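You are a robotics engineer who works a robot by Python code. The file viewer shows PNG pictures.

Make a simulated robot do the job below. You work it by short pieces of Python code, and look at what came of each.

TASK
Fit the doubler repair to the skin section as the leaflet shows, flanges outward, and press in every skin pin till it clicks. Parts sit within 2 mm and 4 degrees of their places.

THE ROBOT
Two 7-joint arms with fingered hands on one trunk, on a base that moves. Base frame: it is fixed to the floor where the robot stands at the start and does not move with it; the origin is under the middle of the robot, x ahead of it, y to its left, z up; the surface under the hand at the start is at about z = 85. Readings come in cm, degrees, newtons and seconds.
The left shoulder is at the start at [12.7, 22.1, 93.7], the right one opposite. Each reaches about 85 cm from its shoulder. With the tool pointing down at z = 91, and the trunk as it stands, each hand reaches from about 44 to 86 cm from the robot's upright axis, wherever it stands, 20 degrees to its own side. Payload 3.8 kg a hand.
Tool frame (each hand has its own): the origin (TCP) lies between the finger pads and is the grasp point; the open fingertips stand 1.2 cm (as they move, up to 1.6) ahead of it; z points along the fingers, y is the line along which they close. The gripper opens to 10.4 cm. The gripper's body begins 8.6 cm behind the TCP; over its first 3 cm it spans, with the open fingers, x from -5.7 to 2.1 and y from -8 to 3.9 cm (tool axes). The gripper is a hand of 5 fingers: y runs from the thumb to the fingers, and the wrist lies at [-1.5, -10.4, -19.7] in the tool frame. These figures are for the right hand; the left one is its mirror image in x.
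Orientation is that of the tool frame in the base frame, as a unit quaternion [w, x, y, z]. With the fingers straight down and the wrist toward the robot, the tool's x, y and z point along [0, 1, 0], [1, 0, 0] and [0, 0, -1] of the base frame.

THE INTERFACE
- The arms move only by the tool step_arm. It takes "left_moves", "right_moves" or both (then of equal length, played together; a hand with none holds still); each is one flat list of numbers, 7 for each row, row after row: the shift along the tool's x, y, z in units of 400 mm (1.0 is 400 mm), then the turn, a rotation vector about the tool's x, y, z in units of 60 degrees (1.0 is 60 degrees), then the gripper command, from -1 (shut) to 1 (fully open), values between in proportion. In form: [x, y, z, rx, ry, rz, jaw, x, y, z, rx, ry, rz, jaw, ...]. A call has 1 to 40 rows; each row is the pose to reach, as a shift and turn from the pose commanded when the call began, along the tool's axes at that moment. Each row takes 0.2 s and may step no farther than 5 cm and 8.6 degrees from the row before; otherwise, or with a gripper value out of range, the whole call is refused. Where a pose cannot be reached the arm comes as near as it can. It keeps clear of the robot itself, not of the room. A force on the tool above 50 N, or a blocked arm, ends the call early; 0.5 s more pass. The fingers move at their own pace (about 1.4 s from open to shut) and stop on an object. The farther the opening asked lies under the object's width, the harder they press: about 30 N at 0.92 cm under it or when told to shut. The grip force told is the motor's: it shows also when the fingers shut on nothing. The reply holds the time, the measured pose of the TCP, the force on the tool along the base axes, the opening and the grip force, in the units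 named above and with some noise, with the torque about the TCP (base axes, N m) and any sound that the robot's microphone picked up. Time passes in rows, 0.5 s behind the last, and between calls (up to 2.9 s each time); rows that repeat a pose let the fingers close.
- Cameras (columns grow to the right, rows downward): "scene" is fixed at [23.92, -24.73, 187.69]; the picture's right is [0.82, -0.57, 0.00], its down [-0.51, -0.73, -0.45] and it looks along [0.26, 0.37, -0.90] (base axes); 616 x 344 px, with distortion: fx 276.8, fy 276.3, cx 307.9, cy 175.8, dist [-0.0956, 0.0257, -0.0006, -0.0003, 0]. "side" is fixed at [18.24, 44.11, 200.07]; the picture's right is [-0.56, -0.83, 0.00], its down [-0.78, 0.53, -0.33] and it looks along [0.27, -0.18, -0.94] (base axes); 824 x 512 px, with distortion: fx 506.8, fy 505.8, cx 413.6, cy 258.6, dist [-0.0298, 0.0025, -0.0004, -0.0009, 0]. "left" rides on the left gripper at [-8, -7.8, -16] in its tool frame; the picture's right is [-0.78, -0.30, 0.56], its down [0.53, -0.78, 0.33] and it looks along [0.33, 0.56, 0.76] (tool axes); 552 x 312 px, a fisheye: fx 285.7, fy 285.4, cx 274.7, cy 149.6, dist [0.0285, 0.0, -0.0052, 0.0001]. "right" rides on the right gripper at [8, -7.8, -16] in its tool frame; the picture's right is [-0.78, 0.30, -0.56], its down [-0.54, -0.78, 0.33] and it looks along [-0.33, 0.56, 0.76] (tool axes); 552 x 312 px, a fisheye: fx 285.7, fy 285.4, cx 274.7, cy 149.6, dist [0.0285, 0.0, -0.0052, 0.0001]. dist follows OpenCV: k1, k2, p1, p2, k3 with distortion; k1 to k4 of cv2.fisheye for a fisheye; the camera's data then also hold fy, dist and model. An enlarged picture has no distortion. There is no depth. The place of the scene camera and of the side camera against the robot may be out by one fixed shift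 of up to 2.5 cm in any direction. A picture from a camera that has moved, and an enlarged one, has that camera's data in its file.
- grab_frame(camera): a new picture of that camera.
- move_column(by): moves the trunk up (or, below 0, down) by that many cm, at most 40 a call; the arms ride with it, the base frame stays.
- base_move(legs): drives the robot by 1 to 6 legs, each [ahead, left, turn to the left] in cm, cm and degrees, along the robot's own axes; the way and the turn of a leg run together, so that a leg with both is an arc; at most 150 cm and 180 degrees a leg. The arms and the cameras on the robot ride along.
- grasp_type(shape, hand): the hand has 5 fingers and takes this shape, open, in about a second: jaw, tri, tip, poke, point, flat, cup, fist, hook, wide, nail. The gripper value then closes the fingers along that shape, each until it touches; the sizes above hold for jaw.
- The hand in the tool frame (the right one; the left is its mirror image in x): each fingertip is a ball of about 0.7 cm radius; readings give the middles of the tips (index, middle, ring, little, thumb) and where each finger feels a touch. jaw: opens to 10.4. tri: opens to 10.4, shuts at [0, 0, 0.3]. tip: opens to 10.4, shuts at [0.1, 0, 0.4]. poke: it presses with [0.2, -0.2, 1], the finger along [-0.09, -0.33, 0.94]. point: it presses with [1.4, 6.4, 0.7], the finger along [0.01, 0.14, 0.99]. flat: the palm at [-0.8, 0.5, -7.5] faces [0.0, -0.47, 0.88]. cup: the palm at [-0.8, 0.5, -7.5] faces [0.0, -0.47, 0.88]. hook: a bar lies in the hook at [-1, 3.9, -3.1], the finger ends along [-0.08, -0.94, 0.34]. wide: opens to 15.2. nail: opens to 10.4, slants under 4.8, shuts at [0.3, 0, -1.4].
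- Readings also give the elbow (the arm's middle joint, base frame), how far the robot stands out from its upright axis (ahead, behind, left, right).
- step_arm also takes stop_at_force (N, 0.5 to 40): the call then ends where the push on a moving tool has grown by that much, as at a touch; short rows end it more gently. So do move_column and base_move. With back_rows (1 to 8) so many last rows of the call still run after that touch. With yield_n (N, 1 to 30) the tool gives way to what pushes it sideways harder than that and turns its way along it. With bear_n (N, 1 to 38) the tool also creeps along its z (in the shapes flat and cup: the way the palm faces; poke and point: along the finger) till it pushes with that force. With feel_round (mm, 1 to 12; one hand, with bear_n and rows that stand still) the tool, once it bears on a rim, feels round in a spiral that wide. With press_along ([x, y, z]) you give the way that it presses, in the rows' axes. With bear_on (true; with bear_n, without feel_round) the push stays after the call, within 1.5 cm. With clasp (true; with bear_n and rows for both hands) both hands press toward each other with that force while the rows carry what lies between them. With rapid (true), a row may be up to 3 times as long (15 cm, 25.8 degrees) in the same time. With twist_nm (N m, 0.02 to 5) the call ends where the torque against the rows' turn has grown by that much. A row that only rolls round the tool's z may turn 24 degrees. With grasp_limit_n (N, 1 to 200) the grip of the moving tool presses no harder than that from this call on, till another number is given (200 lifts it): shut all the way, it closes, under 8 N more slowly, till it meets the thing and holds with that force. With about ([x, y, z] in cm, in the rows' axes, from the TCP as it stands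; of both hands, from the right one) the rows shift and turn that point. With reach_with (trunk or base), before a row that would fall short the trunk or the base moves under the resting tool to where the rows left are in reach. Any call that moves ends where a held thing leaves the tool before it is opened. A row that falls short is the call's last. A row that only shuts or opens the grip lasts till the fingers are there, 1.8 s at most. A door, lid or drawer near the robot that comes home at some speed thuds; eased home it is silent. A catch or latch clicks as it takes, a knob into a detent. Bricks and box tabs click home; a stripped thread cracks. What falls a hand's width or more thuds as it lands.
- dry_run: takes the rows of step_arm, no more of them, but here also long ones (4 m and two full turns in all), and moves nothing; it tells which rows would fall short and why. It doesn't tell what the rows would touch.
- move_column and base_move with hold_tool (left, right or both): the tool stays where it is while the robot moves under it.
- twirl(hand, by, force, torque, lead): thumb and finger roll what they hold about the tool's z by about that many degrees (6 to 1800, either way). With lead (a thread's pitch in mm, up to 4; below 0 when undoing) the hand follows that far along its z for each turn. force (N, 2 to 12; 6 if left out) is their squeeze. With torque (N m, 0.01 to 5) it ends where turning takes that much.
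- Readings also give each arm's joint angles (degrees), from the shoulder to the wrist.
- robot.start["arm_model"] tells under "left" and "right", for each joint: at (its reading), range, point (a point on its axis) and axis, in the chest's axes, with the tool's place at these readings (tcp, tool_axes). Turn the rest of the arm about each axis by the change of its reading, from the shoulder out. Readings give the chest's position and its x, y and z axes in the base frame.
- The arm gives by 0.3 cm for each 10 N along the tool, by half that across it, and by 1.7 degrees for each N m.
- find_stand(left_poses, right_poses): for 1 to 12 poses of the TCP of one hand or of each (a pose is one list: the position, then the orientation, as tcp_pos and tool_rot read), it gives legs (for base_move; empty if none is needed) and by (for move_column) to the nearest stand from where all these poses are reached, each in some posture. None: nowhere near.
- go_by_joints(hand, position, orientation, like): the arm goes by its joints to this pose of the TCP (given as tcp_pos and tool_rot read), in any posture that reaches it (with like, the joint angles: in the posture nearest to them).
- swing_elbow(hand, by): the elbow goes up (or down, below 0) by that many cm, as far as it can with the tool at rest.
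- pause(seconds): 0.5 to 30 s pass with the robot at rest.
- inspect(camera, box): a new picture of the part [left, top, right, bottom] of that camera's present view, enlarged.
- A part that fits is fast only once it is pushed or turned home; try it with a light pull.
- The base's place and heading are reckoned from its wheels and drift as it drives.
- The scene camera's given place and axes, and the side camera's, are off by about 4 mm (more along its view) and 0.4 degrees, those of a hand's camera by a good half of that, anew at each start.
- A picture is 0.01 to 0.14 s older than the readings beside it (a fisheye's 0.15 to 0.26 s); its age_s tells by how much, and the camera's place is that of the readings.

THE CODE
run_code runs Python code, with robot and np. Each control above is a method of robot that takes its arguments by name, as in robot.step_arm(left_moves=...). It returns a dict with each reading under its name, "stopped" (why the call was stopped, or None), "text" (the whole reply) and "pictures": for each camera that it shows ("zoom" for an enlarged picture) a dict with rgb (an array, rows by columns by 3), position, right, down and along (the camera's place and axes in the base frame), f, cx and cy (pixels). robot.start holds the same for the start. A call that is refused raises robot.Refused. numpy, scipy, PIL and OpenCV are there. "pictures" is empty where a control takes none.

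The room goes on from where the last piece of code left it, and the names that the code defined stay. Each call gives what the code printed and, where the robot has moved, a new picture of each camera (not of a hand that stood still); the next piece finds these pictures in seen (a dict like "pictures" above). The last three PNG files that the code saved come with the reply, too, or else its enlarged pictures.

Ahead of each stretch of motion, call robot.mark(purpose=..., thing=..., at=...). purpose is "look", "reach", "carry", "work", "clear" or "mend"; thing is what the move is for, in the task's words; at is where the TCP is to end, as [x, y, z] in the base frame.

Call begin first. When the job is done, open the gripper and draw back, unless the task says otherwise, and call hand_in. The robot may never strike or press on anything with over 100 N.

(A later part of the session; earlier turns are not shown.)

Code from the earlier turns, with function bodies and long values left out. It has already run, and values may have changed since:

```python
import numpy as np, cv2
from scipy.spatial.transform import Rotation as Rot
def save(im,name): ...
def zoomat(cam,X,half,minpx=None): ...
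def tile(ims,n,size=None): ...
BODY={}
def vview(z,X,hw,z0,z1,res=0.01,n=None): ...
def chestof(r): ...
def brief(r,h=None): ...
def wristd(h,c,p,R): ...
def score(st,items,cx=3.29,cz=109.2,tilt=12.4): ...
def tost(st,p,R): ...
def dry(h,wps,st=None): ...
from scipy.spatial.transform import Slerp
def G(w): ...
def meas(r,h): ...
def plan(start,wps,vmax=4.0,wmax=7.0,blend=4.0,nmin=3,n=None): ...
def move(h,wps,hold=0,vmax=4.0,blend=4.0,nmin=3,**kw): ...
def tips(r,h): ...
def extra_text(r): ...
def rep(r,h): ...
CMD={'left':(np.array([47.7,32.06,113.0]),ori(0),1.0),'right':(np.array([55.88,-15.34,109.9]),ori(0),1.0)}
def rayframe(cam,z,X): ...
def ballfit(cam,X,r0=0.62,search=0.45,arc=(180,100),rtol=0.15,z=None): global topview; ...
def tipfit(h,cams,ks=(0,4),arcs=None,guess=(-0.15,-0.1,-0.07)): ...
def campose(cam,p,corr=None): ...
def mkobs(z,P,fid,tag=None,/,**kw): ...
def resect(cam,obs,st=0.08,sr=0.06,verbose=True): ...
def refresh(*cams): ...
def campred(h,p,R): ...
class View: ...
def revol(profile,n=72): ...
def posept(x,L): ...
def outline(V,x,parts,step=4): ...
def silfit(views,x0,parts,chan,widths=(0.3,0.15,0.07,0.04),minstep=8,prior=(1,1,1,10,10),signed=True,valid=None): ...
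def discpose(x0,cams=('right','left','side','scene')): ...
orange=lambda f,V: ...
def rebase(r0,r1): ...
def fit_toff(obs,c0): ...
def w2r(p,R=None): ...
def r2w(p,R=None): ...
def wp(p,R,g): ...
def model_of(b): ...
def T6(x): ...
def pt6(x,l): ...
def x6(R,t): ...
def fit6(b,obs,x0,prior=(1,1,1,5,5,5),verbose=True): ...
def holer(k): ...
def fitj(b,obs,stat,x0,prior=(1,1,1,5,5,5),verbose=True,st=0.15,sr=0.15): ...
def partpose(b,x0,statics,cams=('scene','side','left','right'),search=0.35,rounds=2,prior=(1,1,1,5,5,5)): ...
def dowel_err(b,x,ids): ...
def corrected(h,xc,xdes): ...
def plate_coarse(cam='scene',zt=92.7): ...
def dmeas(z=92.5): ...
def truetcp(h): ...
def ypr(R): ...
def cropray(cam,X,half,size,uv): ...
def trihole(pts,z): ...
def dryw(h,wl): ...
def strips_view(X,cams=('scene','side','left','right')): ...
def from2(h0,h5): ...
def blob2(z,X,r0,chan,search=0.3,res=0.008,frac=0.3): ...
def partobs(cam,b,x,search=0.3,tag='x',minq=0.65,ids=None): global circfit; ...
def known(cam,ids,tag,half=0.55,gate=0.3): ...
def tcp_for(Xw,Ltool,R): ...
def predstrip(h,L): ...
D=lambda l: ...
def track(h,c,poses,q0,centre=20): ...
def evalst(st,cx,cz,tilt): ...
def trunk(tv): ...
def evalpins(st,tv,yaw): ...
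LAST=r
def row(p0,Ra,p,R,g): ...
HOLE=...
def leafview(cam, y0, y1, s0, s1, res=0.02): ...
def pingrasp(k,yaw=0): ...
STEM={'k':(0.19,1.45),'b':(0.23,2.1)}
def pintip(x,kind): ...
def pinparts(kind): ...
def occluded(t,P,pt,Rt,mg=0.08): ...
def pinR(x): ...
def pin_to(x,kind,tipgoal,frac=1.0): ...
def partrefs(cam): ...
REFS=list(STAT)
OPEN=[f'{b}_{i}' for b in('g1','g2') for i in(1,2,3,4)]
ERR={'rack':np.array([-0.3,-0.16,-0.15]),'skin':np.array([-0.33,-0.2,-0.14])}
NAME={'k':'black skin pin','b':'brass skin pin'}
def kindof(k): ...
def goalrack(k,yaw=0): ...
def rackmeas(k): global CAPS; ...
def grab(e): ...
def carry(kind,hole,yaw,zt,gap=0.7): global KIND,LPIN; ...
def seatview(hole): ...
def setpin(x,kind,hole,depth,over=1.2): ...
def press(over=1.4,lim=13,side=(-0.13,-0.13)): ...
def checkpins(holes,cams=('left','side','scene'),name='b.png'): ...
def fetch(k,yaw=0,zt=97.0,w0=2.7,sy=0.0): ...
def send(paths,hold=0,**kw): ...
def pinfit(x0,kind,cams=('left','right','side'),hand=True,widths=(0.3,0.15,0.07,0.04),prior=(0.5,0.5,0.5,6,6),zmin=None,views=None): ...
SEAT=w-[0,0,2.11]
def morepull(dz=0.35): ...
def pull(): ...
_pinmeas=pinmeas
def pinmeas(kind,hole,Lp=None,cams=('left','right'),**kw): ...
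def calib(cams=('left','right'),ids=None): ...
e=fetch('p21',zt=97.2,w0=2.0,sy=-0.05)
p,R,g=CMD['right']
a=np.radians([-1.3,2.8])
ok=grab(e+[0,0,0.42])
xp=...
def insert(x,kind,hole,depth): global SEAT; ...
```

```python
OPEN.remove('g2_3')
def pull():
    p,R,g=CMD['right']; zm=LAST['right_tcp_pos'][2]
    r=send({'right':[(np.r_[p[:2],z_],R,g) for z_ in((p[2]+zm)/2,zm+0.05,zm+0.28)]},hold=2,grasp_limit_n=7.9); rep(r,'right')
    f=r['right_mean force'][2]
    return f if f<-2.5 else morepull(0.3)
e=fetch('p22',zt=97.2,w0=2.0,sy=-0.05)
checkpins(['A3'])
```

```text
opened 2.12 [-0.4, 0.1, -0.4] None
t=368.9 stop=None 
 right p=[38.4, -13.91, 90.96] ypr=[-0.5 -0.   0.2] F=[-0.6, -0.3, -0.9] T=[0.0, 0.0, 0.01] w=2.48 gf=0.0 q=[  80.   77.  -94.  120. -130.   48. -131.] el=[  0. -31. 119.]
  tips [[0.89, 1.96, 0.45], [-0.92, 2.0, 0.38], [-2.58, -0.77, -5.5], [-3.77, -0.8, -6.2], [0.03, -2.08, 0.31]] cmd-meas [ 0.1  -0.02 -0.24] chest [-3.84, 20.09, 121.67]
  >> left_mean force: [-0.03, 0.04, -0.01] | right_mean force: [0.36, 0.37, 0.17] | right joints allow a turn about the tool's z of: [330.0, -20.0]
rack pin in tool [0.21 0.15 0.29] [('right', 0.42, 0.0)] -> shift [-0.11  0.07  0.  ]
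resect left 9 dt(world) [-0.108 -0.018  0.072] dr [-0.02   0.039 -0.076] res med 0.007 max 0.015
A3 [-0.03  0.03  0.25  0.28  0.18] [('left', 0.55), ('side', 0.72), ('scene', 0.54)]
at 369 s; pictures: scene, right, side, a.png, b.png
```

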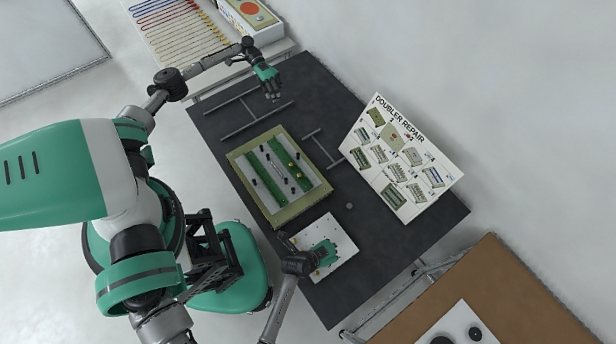

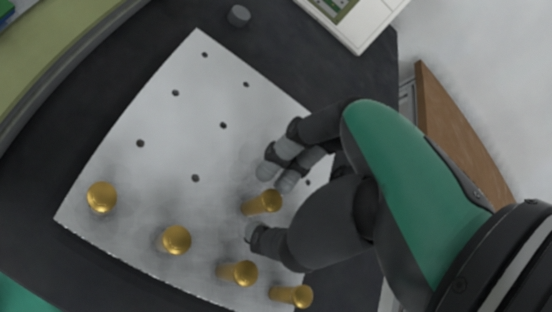

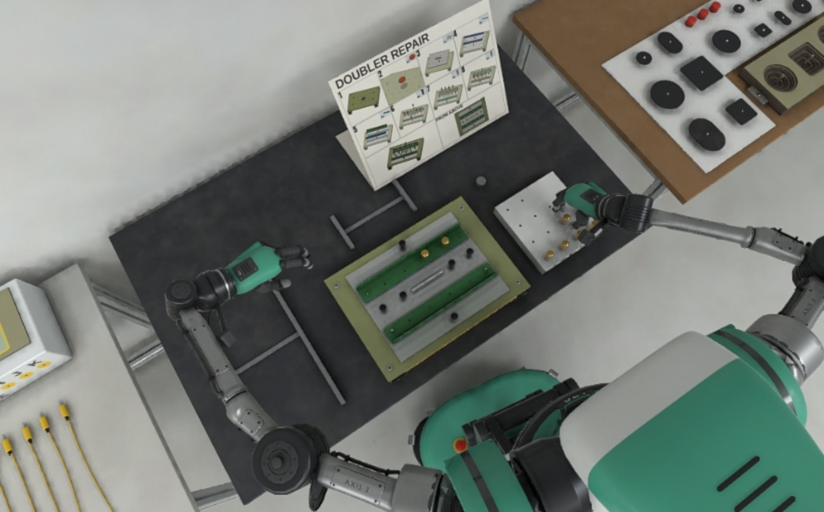

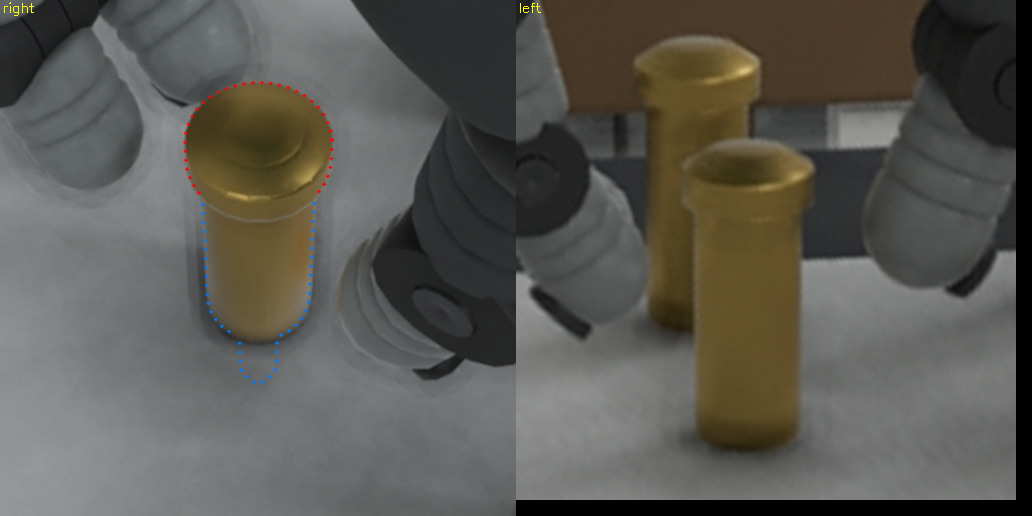

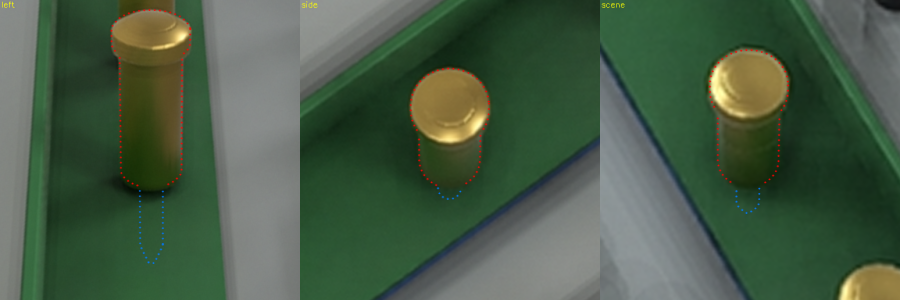

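```python
def heightview(holes,cam='left',name='a.png'):
    ims=[]
    for h in holes:
        X_=HOLE[h]; z=zoomat(cam,X_+[0,0,1.8],2.4,minpx=50); im,GZ,GU=vview(z,X_,1.3,X_[2]-0.8,X_[2]+4.4,res=0.007)
        im=np.clip(255*(im/255.)**(1/1.5),0,255).astype(np.uint8)
        for zz in np.arange(-0.5,4.4,0.5):
            i=int((4.4-zz)/0.007); im[i,::6]=(255,0,0); cv2.putText(im,'%.1f'%zz,(2,i-2),0,0.4,(255,0,0),1)
        cv2.putText(im,h,(300,20),0,0.6,(255,255,0),1); ims.append(im)
    save(tile(ims,len(ims)),name)
heightview(['A3','A4','F0','M1'])
xa,_=partpose('g2',np.r_[BODY['g2'],0,0],REFS,cams=('scene','side','left'),prior=(1,1,1,5,0.5,5),search=0.2)
checkpins(['A4','A3','F0'],cams=('side','scene'))
```

```text
pose g2 [48.862 22.479 90.95   0.089 -0.    -0.088] sd [0.012 0.006 0.021 0.113 0.5   0.188]
    scene g2_1:0.005 g2_2:0.009 
    side g2_1:0.006 g2_2:0.005 
    left g2_1:0.001 g2_2:0.003 scFR:0.002 scFL:0.003 scNR:0.003 ('| view', array([-0.09, -0.02,  0.05]), array([-0.04,  0.02, -0.11]))
resect left 9 dt(world) [-0.108 -0.017  0.073] dr [-0.02   0.04  -0.076] res med 0.006 max 0.015
A4 [-0.03 -0.    0.12  1.3   0.78] [('side', 0.7), ('scene', 0.55)]
A3 [-0.05  0.03  0.27  0.35  0.48] [('side', 0.78), ('scene', 0.51)]
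F0 [ 0.01 -0.01  0.05 -0.29  0.87] [('side', 0.92), ('scene', 0.88)]
at 369 s; pictures: a.png, b.png
```

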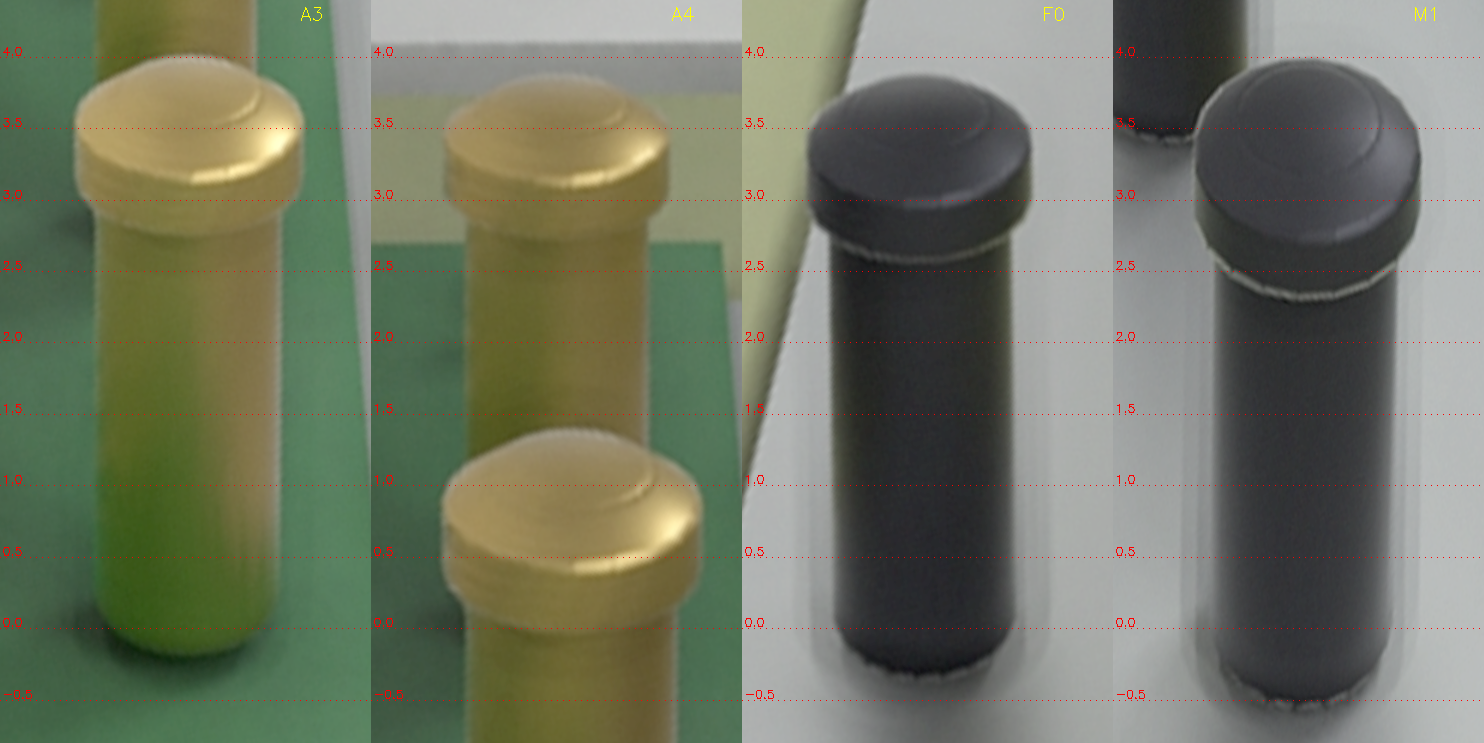

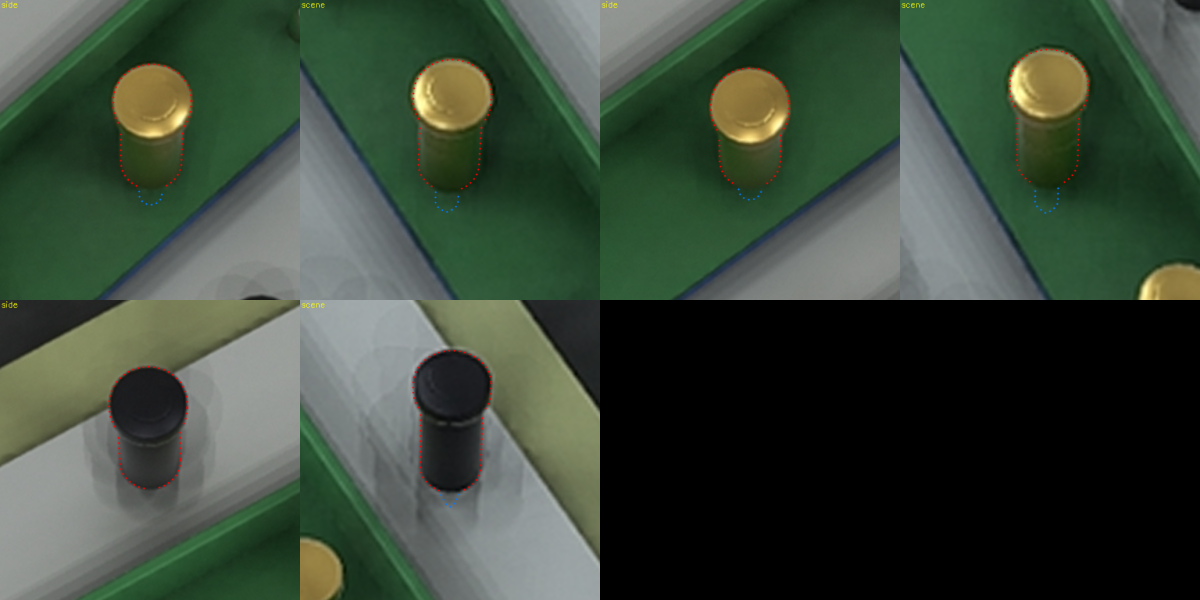

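```python
ok=grab(e); print(ok)
if ok: xp=carry('b','A2',3,100.3,gap=0.8)
```

```text
t=370.9 stop=None 
 right p=[38.24, -13.89, 90.92] ypr=[-0.5 -0.   0.2] F=[0.1, -0.3, 0.1] T=[0.01, -0.01, 0.01] w=0.4 gf=5.4 q=[  80.   77.  -94.  121. -130.   49. -131.] el=[  0. -31. 119.]
  tips [[0.88, 1.01, 0.47], [-0.78, 0.77, 0.38], [-2.46, -0.72, -6.11], [-3.54, -0.81, -6.73], [0.13, -1.03, 0.28]] cmd-meas [ 0.14  0.02 -0.2 ] chest [-3.81, 20.08, 121.67]
  >> left_mean force: [0.2, -0.16, -0.01] | right_mean force: [0.38, -0.02, 0.07] | right_touch: [[0.6, 0.57, 0.35], [-0.54, 0.48, 0.42], -, -, [0.05, -0.51, 0.14]] | right joints allow a turn about the tool's z of: [330.0, -20.0]
True
t=375.8 stop=None 
 right p=[48.55, 24.9, 96.77] ypr=[ 2.9  2.8 -1.1] F=[-0.6, 0.2, 0.5] T=[0.0, -0.01, -0.01] w=0.36 gf=5.7 q=[  88.    5.  -93.   88. -135.   76. -104.] el=[ 25.  -7. 118.]
  tips [[0.75, 1.01, 0.4], [-0.78, 0.77, 0.38], [-2.5, -0.43, -6.61], [-3.73, -0.63, -7.12], [0.0, -1.02, 0.31]] cmd-meas [ 0.06 -0.1  -0.33] chest [-3.81, 20.12, 121.68]
  >> left_mean force: [0.0, 0.04, -0.16] | right_mean force: [-0.15, 0.15, 0.11] | right_touch: [[0.55, 0.56, 0.34], [-0.56, 0.49, 0.46], -, -, [0.13, -0.46, 0.19]] | right joints allow a turn about the tool's z of: [70.0, -50.0]
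pin [48.77 25.41 93.88  1.56  0.46] [('left', 0.48, -0.005), ('right', 0.36, -0.003)] | tip-hole [-0.1   0.29  0.79] | in tool [0.29 0.13 2.66] [-2.6  3. ] | tcp err [-0.42  0.05  0.09]
at 376 s; pictures: scene, right, side, a.png
```

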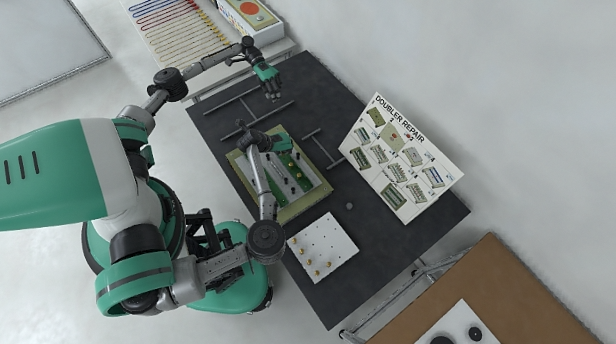

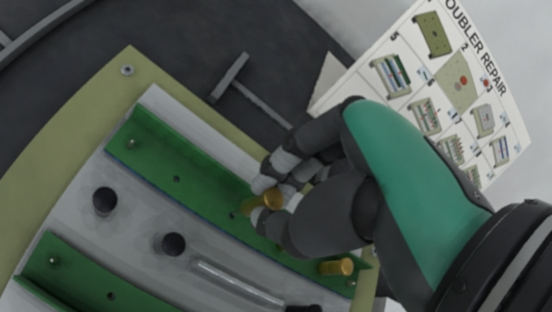

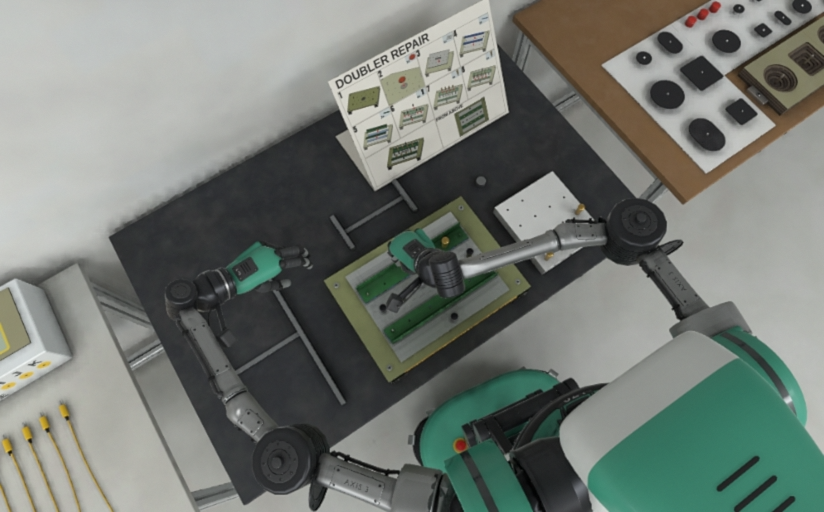

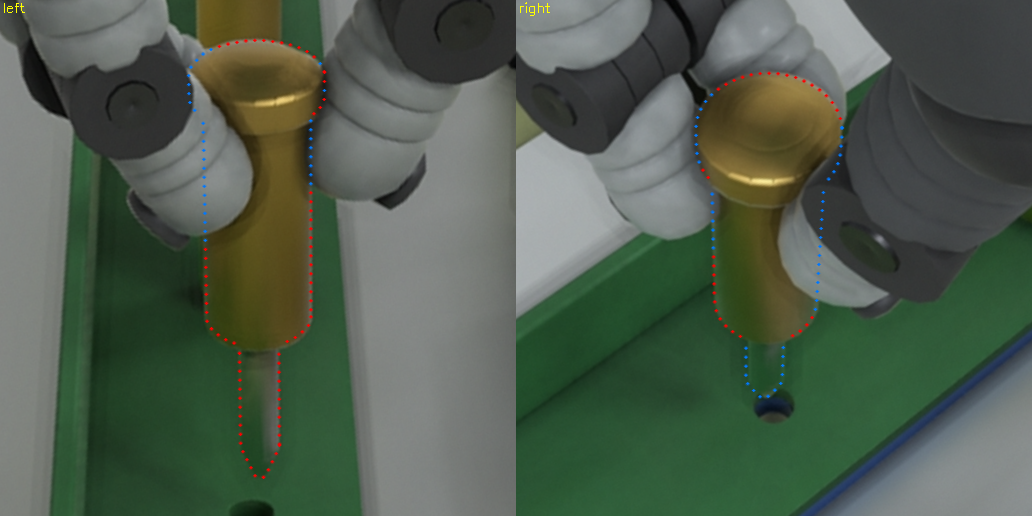

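```python
r=insert(xp,'b','A2',1.2)
print('stopped',r['stopped'])
if not r['stopped']:
    s_=press(1.5); print('snap',s_); print(LAST['text'][-700:])
    print(SEAT, CMD['right'][0], LAST['right_tcp_pos'])
    refresh(); heightview(['A4','A3','A2'])
```

```text
t=378.1 stop=None 
 right p=[48.6, 24.69, 94.86] ypr=[ 2.7  3.2 -2.3] F=[0.4, 0.5, 1.8] T=[-0.01, -0.03, -0.02] w=0.41 gf=7.8 q=[  87.    4.  -95.   87. -137.   75. -103.] el=[ 25.  -7. 118.]
  tips [[0.79, 1.0, 0.43], [-0.78, 0.77, 0.38], [-2.5, -0.43, -6.61], [-3.73, -0.63, -7.12], [0.0, -1.02, 0.31]] cmd-meas [ 0.08 -0.08 -0.4 ] chest [-3.82, 20.1, 121.67]
  >> right_touch: [[0.55, 0.61, 0.32], [-0.52, 0.47, 0.43], -, -, [0.11, -0.5, 0.3]] | right joints allow a turn about the tool's z of: [60.0, -50.0]
stopped None
t=380.2 stop=None 
 right p=[48.34, 24.62, 93.05] ypr=[ 2.9  3.8 -2.1] F=[0.2, -0.7, 14.6] T=[0.04, -0.06, -0.01] w=0.41 gf=12.8 q=[  86.    5.  -96.   87. -139.   73. -101.] el=[ 25.  -7. 117.]
  tips [[0.85, 1.12, 0.34], [-0.85, 0.53, 0.23], [-2.5, -0.43, -6.61], [-3.73, -0.63, -7.12], [-0.1, -0.83, 0.21]] cmd-meas [ 0.21 -0.14 -1.04] chest [-3.9, 19.96, 121.77]
  >> right_touch: [[0.69, 0.71, 0.46], [-0.52, 0.38, 0.27], -, -, [0.0, -0.33, 0.27]] | right joints allow a turn about the tool's z of: [60.0, -50.0] | heard: snap
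snap True
ripper_width: 0.41
right_gripper_force: 12.8
right_shape: tri
right_fingertips: [[0.85, 1.12, 0.34], [-0.85, 0.53, 0.23], [-2.5, -0.43, -6.61], [-3.73, -0.63, -7.12], [-0.1, -0.83, 0.21]]
right_touch: [[0.69, 0.71, 0.46], [-0.52, 0.38, 0.27], -, -, [0.0, -0.33, 0.27]]
right_joint angles: [85.7, 4.7, -96.3, 87.4, -138.9, 73.4, -101.4]
right_elbow: [24.87, -7.19, 116.75]
right joints allow a turn about the tool's z of: [60.0, -50.0]
trunk travel left (down, up): [-28.9, 16.7]
robot x, y, heading: [-3.1, 19.93, -10.2]
stands out: [60.9, 32.9, 59.4, 35.0]
chest position: [-3.9, 19.96, 121.77]
chest axes: [[0.9811, -0.179, -0.0739], [0.1795, 0.9838, 0.0002], [0.0727, -0.0135, 0.9973]]
heard: snap
[48.675 24.614 93.507] [48.551 24.478 92.007] [48.34, 24.62, 93.05]
at 380 s; pictures: scene, right, side, a.png
```

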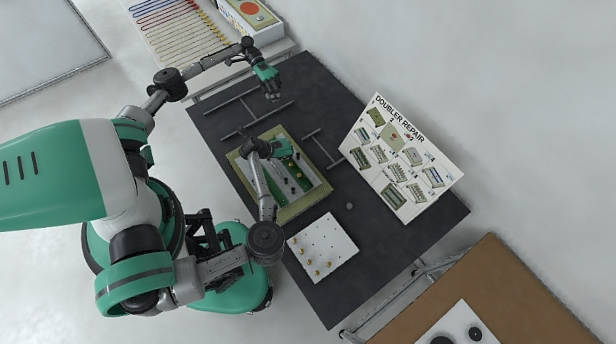

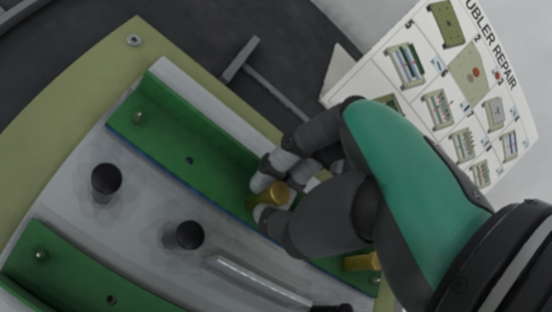

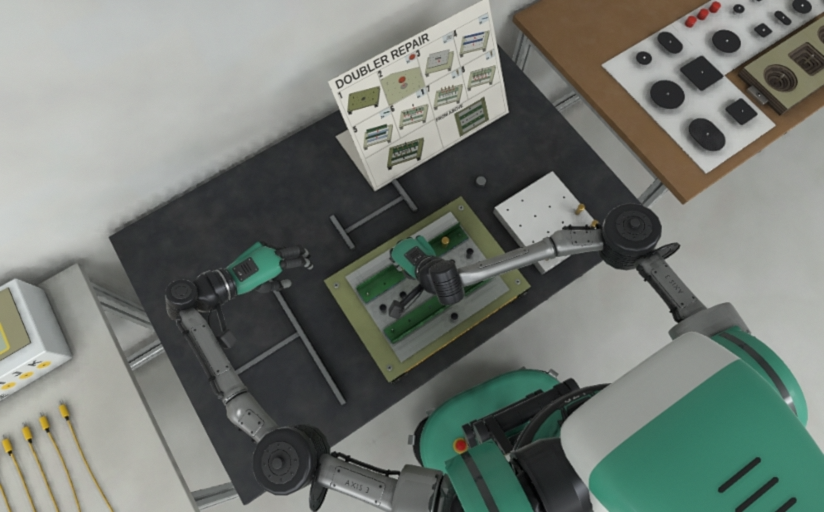

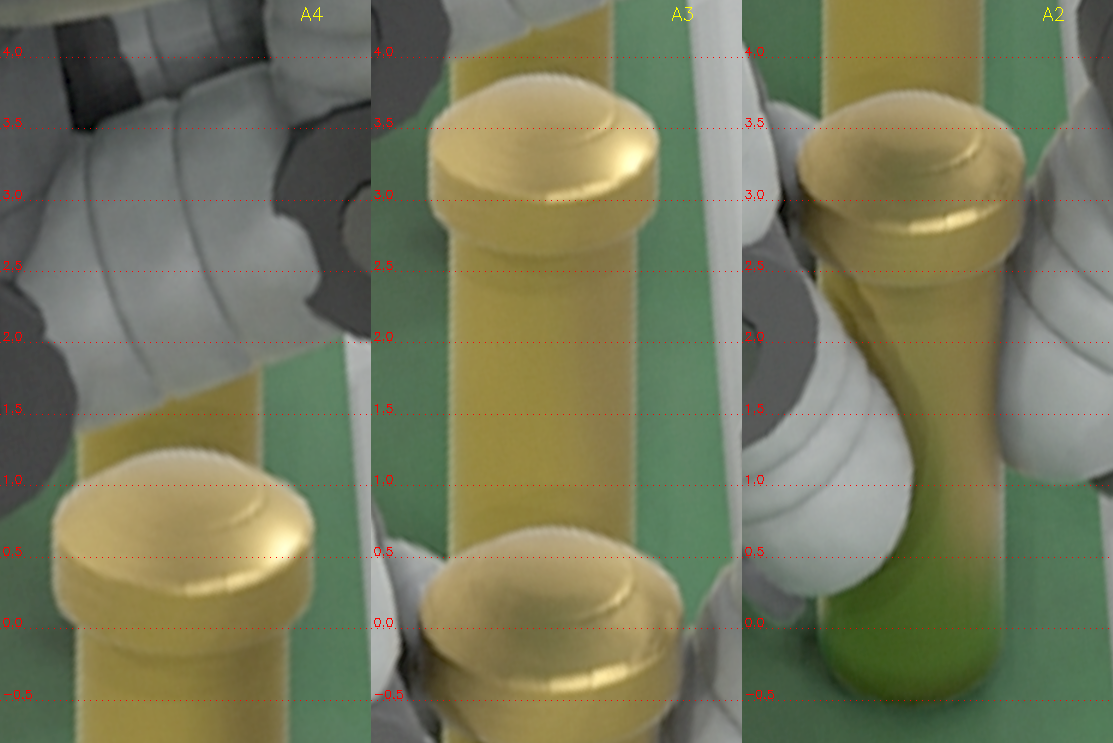

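```python
f=pull(); print('pull',f)
refresh(); heightview(['A3','A2'])
checkpins(['A3','A2'],cams=('left',))
```

```text
t=381.6 stop=None 
 right p=[48.59, 24.49, 93.27] ypr=[ 2.9  3.1 -2.4] F=[-1.1, 0.9, -5.1] T=[0.0, 0.0, 0.02] w=0.29 gf=8.5 q=[  86.    5.  -96.   87. -138.   74. -102.] el=[ 25.  -7. 117.]
  tips [[0.85, 1.12, 0.34], [-0.93, 0.59, 0.37], [-2.5, -0.43, -6.61], [-3.73, -0.63, -7.12], [-0.06, -0.8, 0.35]] cmd-meas [-0.04 -0.01  0.06] chest [-3.74, 20.11, 121.73]
  >> left_mean force: [-0.1, 0.07, -0.05] | right_mean force: [-1.15, 1.08, -5.46] | right_touch: [[0.61, 0.8, 0.41], [-0.36, 0.52, 0.3], -, -, [0.17, -0.35, 0.32]] | right joints allow a turn about the tool's z of: [60.0, -50.0]
pull -5.46
resect left 8 dt(world) [-0.132 -0.03   0.011] dr [ 0.026 -0.099  0.014] res med 0.005 max 0.014
A3 [-0.02  0.11  0.41 -5.99 -0.  ] [('left', 0.57)]
A2 [0.02 0.07 0.04 4.74 0.81] [('left', 0.42)]
at 382 s; pictures: scene, right, side, a.png, b.png
```

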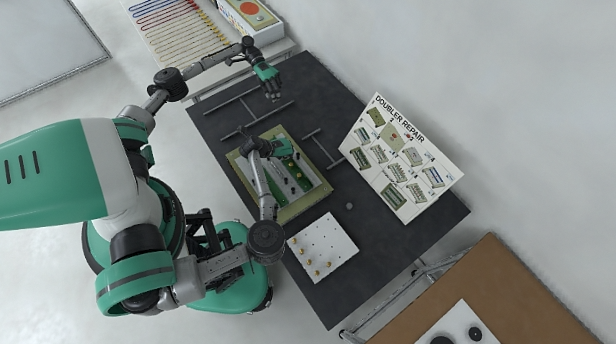

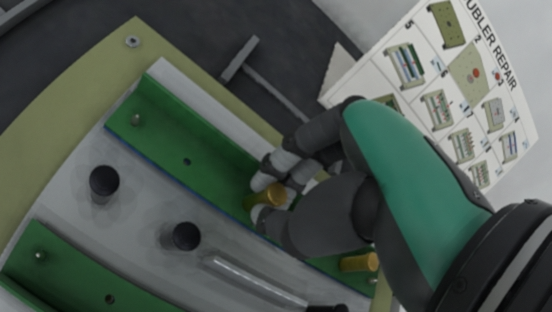

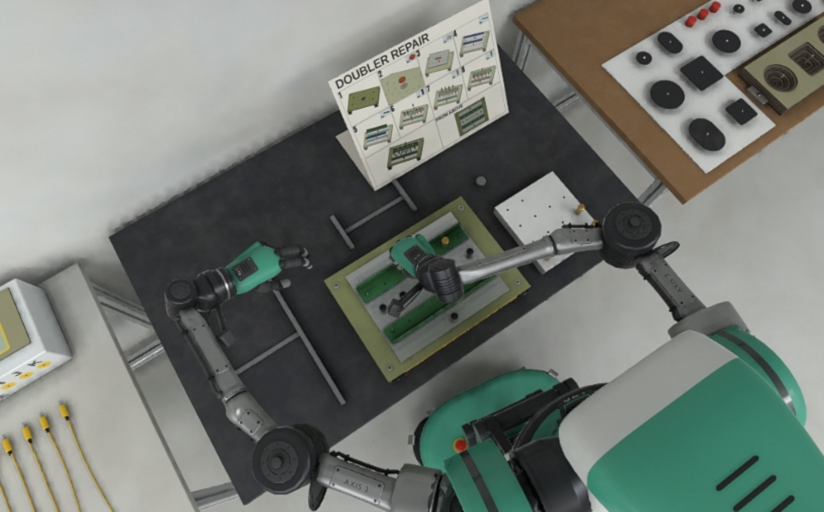

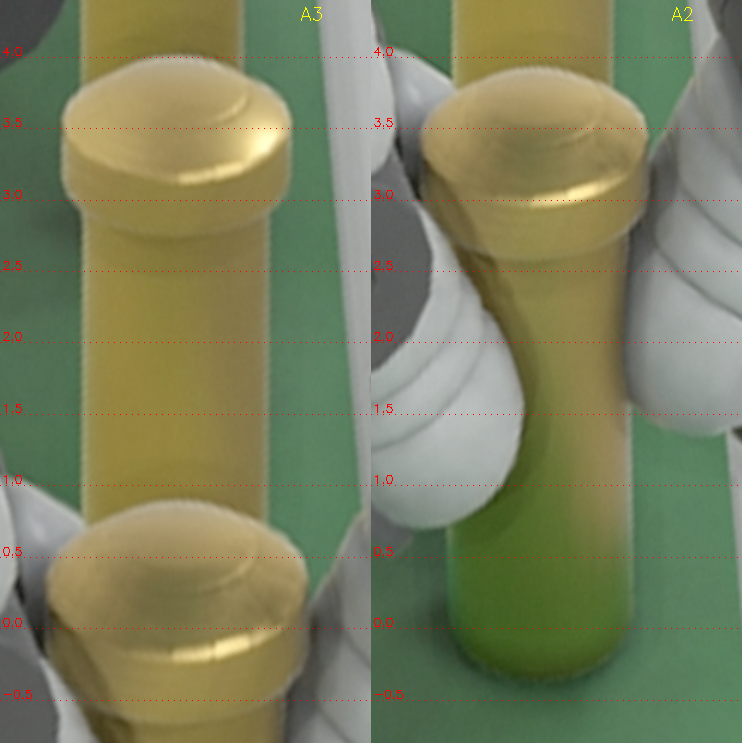

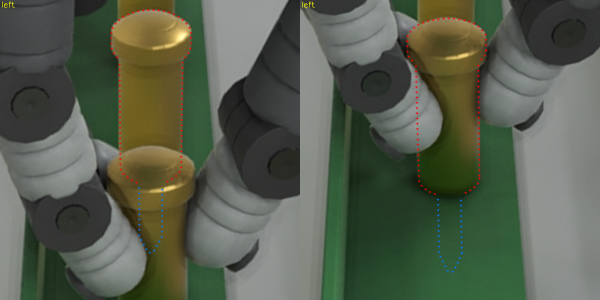

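```python
OPEN.remove('g2_2')
p,R,_=CMD['right']; g0=G(2.0); p=p+R@[0,-0.05,0]
dA=w2r(HOLE['A3'])-w2r(HOLE['A2']); print(dA)
hov=np.r_[(SEAT+dA)[:2],SEAT[2]+2.9]
robot.mark(purpose='clear',thing=NAME['b'],at=[float(p[0]),float(p[1]),96.6])
r=send({'right':[(p-[0,0,0.1],R,g0)]})
if r['right_gripper_width']<1.6: r=send({'right':[CMD['right']]})
print('opened',r['right_gripper_width'],r['right_contact_force'],r.get('right_touch'))
robot.mark(purpose='mend',thing=NAME['b'],at=[float(v) for v in hov-[0,0,1.2]])
rows=[(np.r_[p[:2],95.0],R,g0),(np.r_[p[:2],96.4],R,g0),(np.r_[(p+0.25*(hov-p))[:2],96.9],R,G(1.4)),(np.r_[(p+0.65*(hov-p))[:2],96.9],R,G(0.6)),(np.r_[(p+0.95*(hov-p))[:2],96.6],R,-1.0),(hov,R,-1.0)]
r=send({'right':rows},hold=2,grasp_limit_n=13); rep(r,'right')
refresh(); calib(('left',),REFS); heightview(['A3','A2'])
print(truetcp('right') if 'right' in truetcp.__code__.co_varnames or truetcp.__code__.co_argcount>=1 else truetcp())
```

```text
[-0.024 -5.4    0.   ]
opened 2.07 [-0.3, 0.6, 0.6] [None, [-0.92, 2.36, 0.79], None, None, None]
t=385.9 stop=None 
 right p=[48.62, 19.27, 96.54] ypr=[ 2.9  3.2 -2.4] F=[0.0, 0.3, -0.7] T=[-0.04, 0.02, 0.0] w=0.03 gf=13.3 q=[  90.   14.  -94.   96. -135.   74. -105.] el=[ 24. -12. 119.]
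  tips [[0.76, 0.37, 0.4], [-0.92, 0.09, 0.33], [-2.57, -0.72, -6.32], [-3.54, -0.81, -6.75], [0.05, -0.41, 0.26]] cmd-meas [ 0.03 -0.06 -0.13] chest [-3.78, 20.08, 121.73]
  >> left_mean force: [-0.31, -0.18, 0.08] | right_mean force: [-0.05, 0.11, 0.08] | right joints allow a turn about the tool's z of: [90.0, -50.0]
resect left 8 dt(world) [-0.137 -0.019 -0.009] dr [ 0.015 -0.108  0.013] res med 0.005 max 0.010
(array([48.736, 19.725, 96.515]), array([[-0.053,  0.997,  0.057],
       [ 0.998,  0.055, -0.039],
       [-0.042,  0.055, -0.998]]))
at 386 s; pictures: scene, right, side, a.png
```

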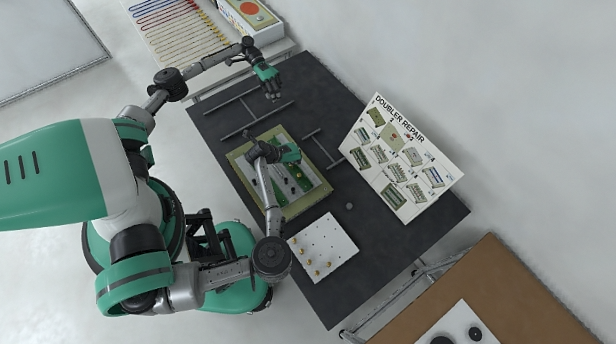

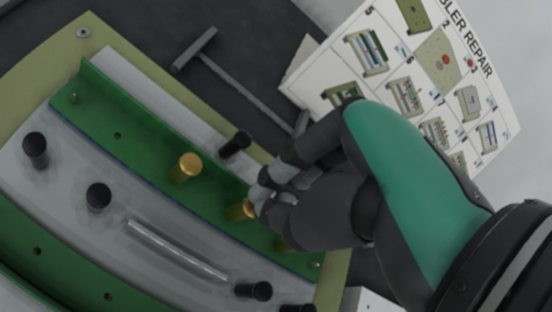

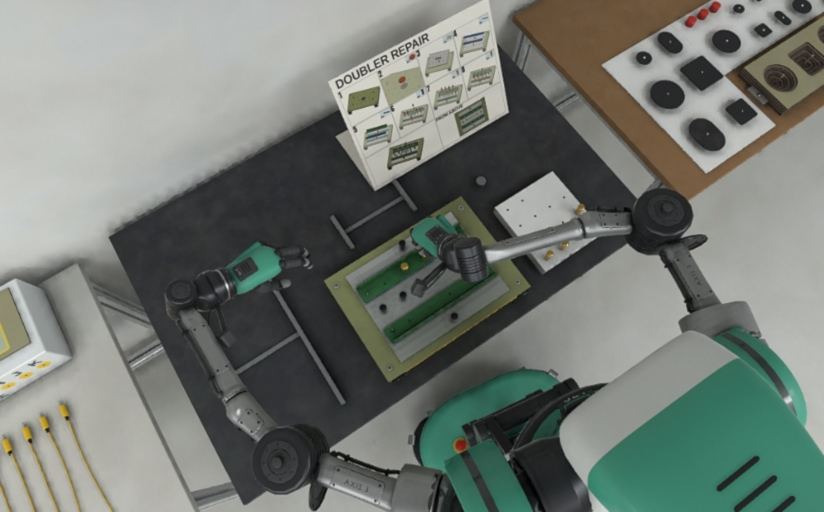

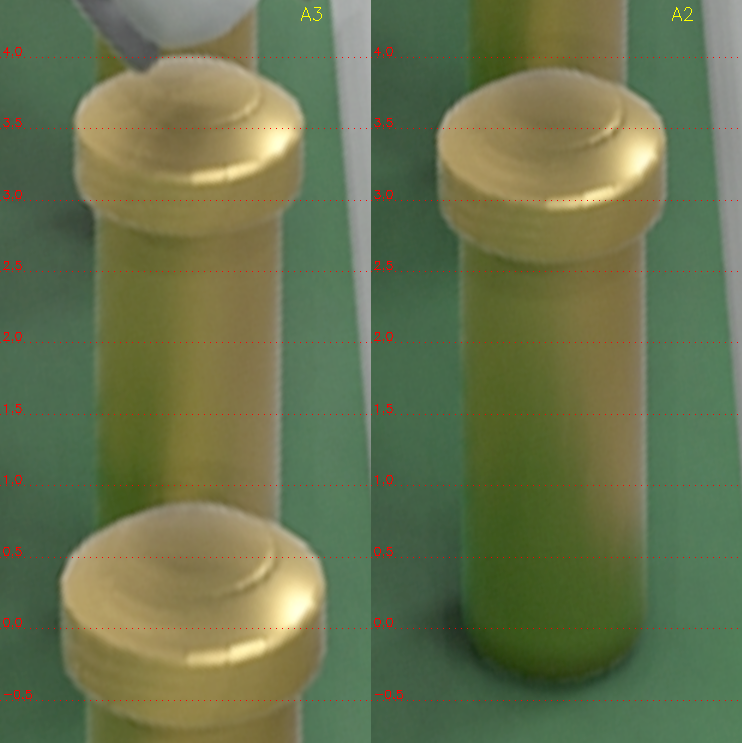

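```python
p,R,g=CMD['right']; q=p+[0.04,0.04,0]
robot.mark(purpose='mend',thing=NAME['b'],at=[float(q[0]),float(q[1]),float(q[2]-1.3)])
rows=[(q-[0,0,z_],R,g) for z_ in (0.5,0.9,1.2,1.5,1.8,2.05,2.3,2.5)]
r=send({'right':rows},hold=2,stop_at_force=24,grasp_limit_n=20); rep(r,'right')
refresh(); calib(('left',),REFS); heightview(['A3','A2'])
```

```text
t=388.3 stop=stopped in row 10 (right hand): the force on the tool changed by as much as was asked; the commanded pose now lies on the row's line, as far along as the tool got 
 right p=[48.65, 19.41, 95.7] ypr=[ 3.   3.9 -2. ] F=[-0.2, 0.2, 3.4] T=[0.03, -0.01, 0.01] w=0.03 gf=20.3 q=[  89.   14.  -95.   96. -136.   73. -104.] el=[ 24. -12. 118.]
  tips [[0.94, 0.29, 0.36], [-0.88, 0.1, 0.13], [-2.57, -0.34, -6.47], [-3.76, -0.59, -7.05], [0.14, 0.01, 0.09]] cmd-meas [0. 0. 0.] chest [-3.79, 20.12, 121.68]
  >> left_mean force: [0.07, -1.4, -0.2] | right_mean force: [-4.55, -0.43, 23.08] | right joints allow a turn about the tool's z of: [90.0, -50.0] | stopped in row 10 (right hand): the force on the tool changed by as much as was asked; the commanded pose now lies on the row's line, as far along as the tool got
resect left 8 dt(world) [ 0.015 -0.192 -0.048] dr [ 0.073 -0.005 -0.041] res med 0.005 max 0.013
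at 388 s; pictures: scene, right, side, a.png
```

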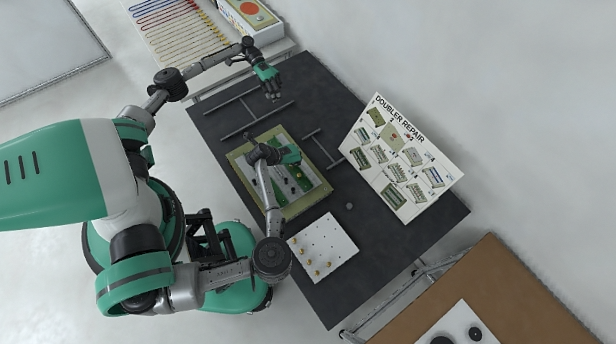

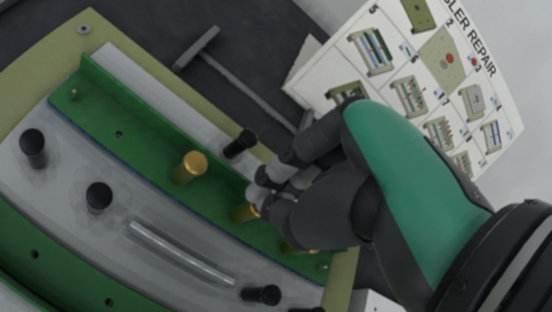

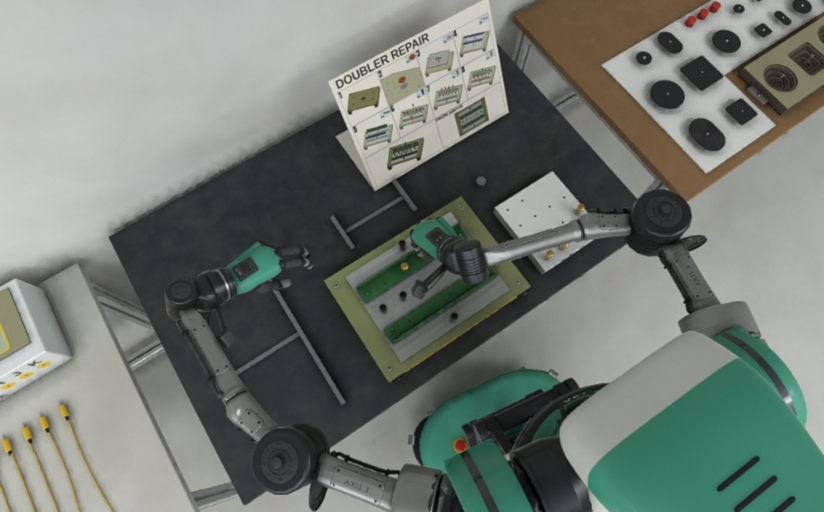

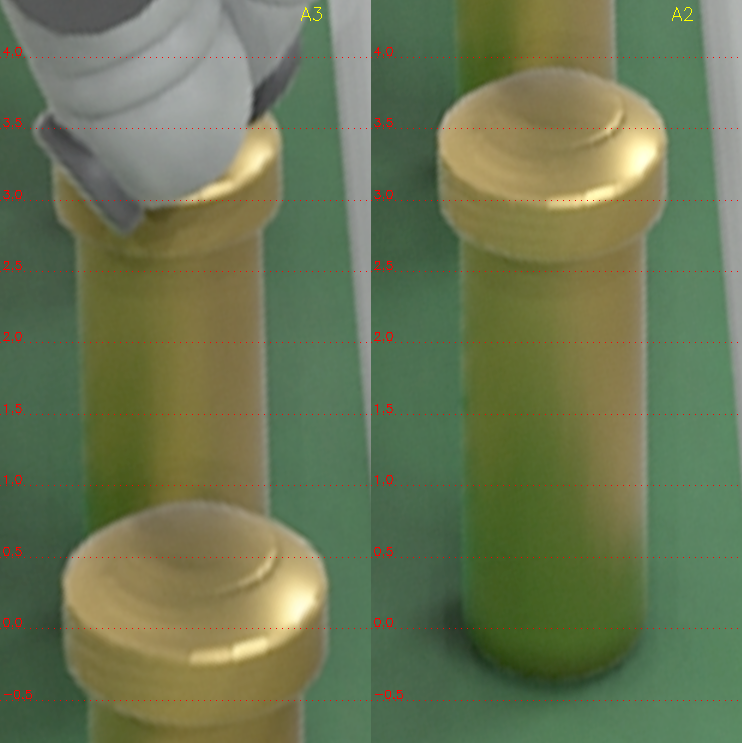

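```python
print(LAST['text'][-400:])
CMD['right']=(np.r_[q[:2],95.42],R,g)
def fetch2(k,yaw=0,zt=97.2):
    p,R,g0=CMD['right']; g=G(2.7); pg,Rg=goalrack(k,yaw); pg=pg-ERR['rack']
    robot.mark(purpose='reach',thing=NAME[kindof(k)],at=[float(v) for v in w2r(pg)])
    pw=r2w(p); d=pg-pw; d[2]=0; d/=np.linalg.norm(d)
    wl=[(np.r_[p[:2],zt-0.4],R,g0),wp(np.r_[pw[:2]+3*d[:2],zt+0.3],R,G(1.0)),wp(np.r_[pg[:2]-3*d[:2],min(zt,96.0)],Rg,g),wp(pg+[0,0,3.6],Rg,g),wp(pg,Rg,g)]
    r=send({'right':plan(CMD['right'],wl,vmax=3.2,blend=1.5)},hold=2); rep(r,'right')
    return rackmeas(k)
e=fetch2('p23'); print(e)
checkpins(['A4','A3','A2'])
heightview(['A4','A3','A2'],name='c.png')
```

```text
eft (down, up): [-28.9, 16.7]
robot x, y, heading: [-3.08, 19.93, -10.2]
stands out: [61.0, 32.9, 59.5, 35.0]
chest position: [-3.79, 20.12, 121.68]
chest axes: [[0.981, -0.179, -0.0746], [0.1795, 0.9838, 0.0], [0.0734, -0.0134, 0.9972]]
stopped in row 10 (right hand): the force on the tool changed by as much as was asked; the commanded pose now lies on the row's line, as far along as the tool got
t=392.1 stop=None 
 right p=[38.73, -18.21, 90.02] ypr=[-0.   1.   0.6] F=[-0.1, -1.0, -0.3] T=[-0.02, -0.02, 0.01] w=2.62 gf=0.1 q=[  82.   80.  -97.  115. -125.   41. -139.] el=[ -1. -32. 119.]
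  tips [[0.91, 2.12, 0.38], [-0.75, 2.11, 0.39], [-2.56, -0.7, -5.51], [-3.65, -0.85, -6.22], [-0.02, -2.12, 0.25]] cmd-meas [-0.25 -0.22  0.7 ] chest [-3.81, 20.16, 121.77]
  >> left_mean force: [0.36, 0.21, 0.08] | right_mean force: [-0.28, -0.12, -0.91] | right joints allow a turn about the tool's z of: [330.0, -10.0]
rack pin in tool [-0.05 -0.19 -0.55] [('right', 0.4, -0.002)] -> shift [-0.44 -0.19 -0.01]
[-0.444 -0.192  0.   ]
resect left 5 dt(world) [-0.06  -0.101  0.131] dr [-0.074  0.001 -0.   ] res med 0.005 max 0.010
A4 [-0.03  0.01  0.08  1.45  0.72] [('left', 0.45), ('side', 0.7), ('scene', 0.54)]
A3 [-0.01  0.02  0.09  0.63  1.43] [('left', 0.52), ('side', 0.72), ('scene', 0.52)]
A2 [-0.01  0.02  0.08  0.68  1.11] [('left', 0.59), ('side', 0.85), ('scene', 0.52)]
at 392 s; pictures: scene, right, side, a.png, b.png, c.png
```

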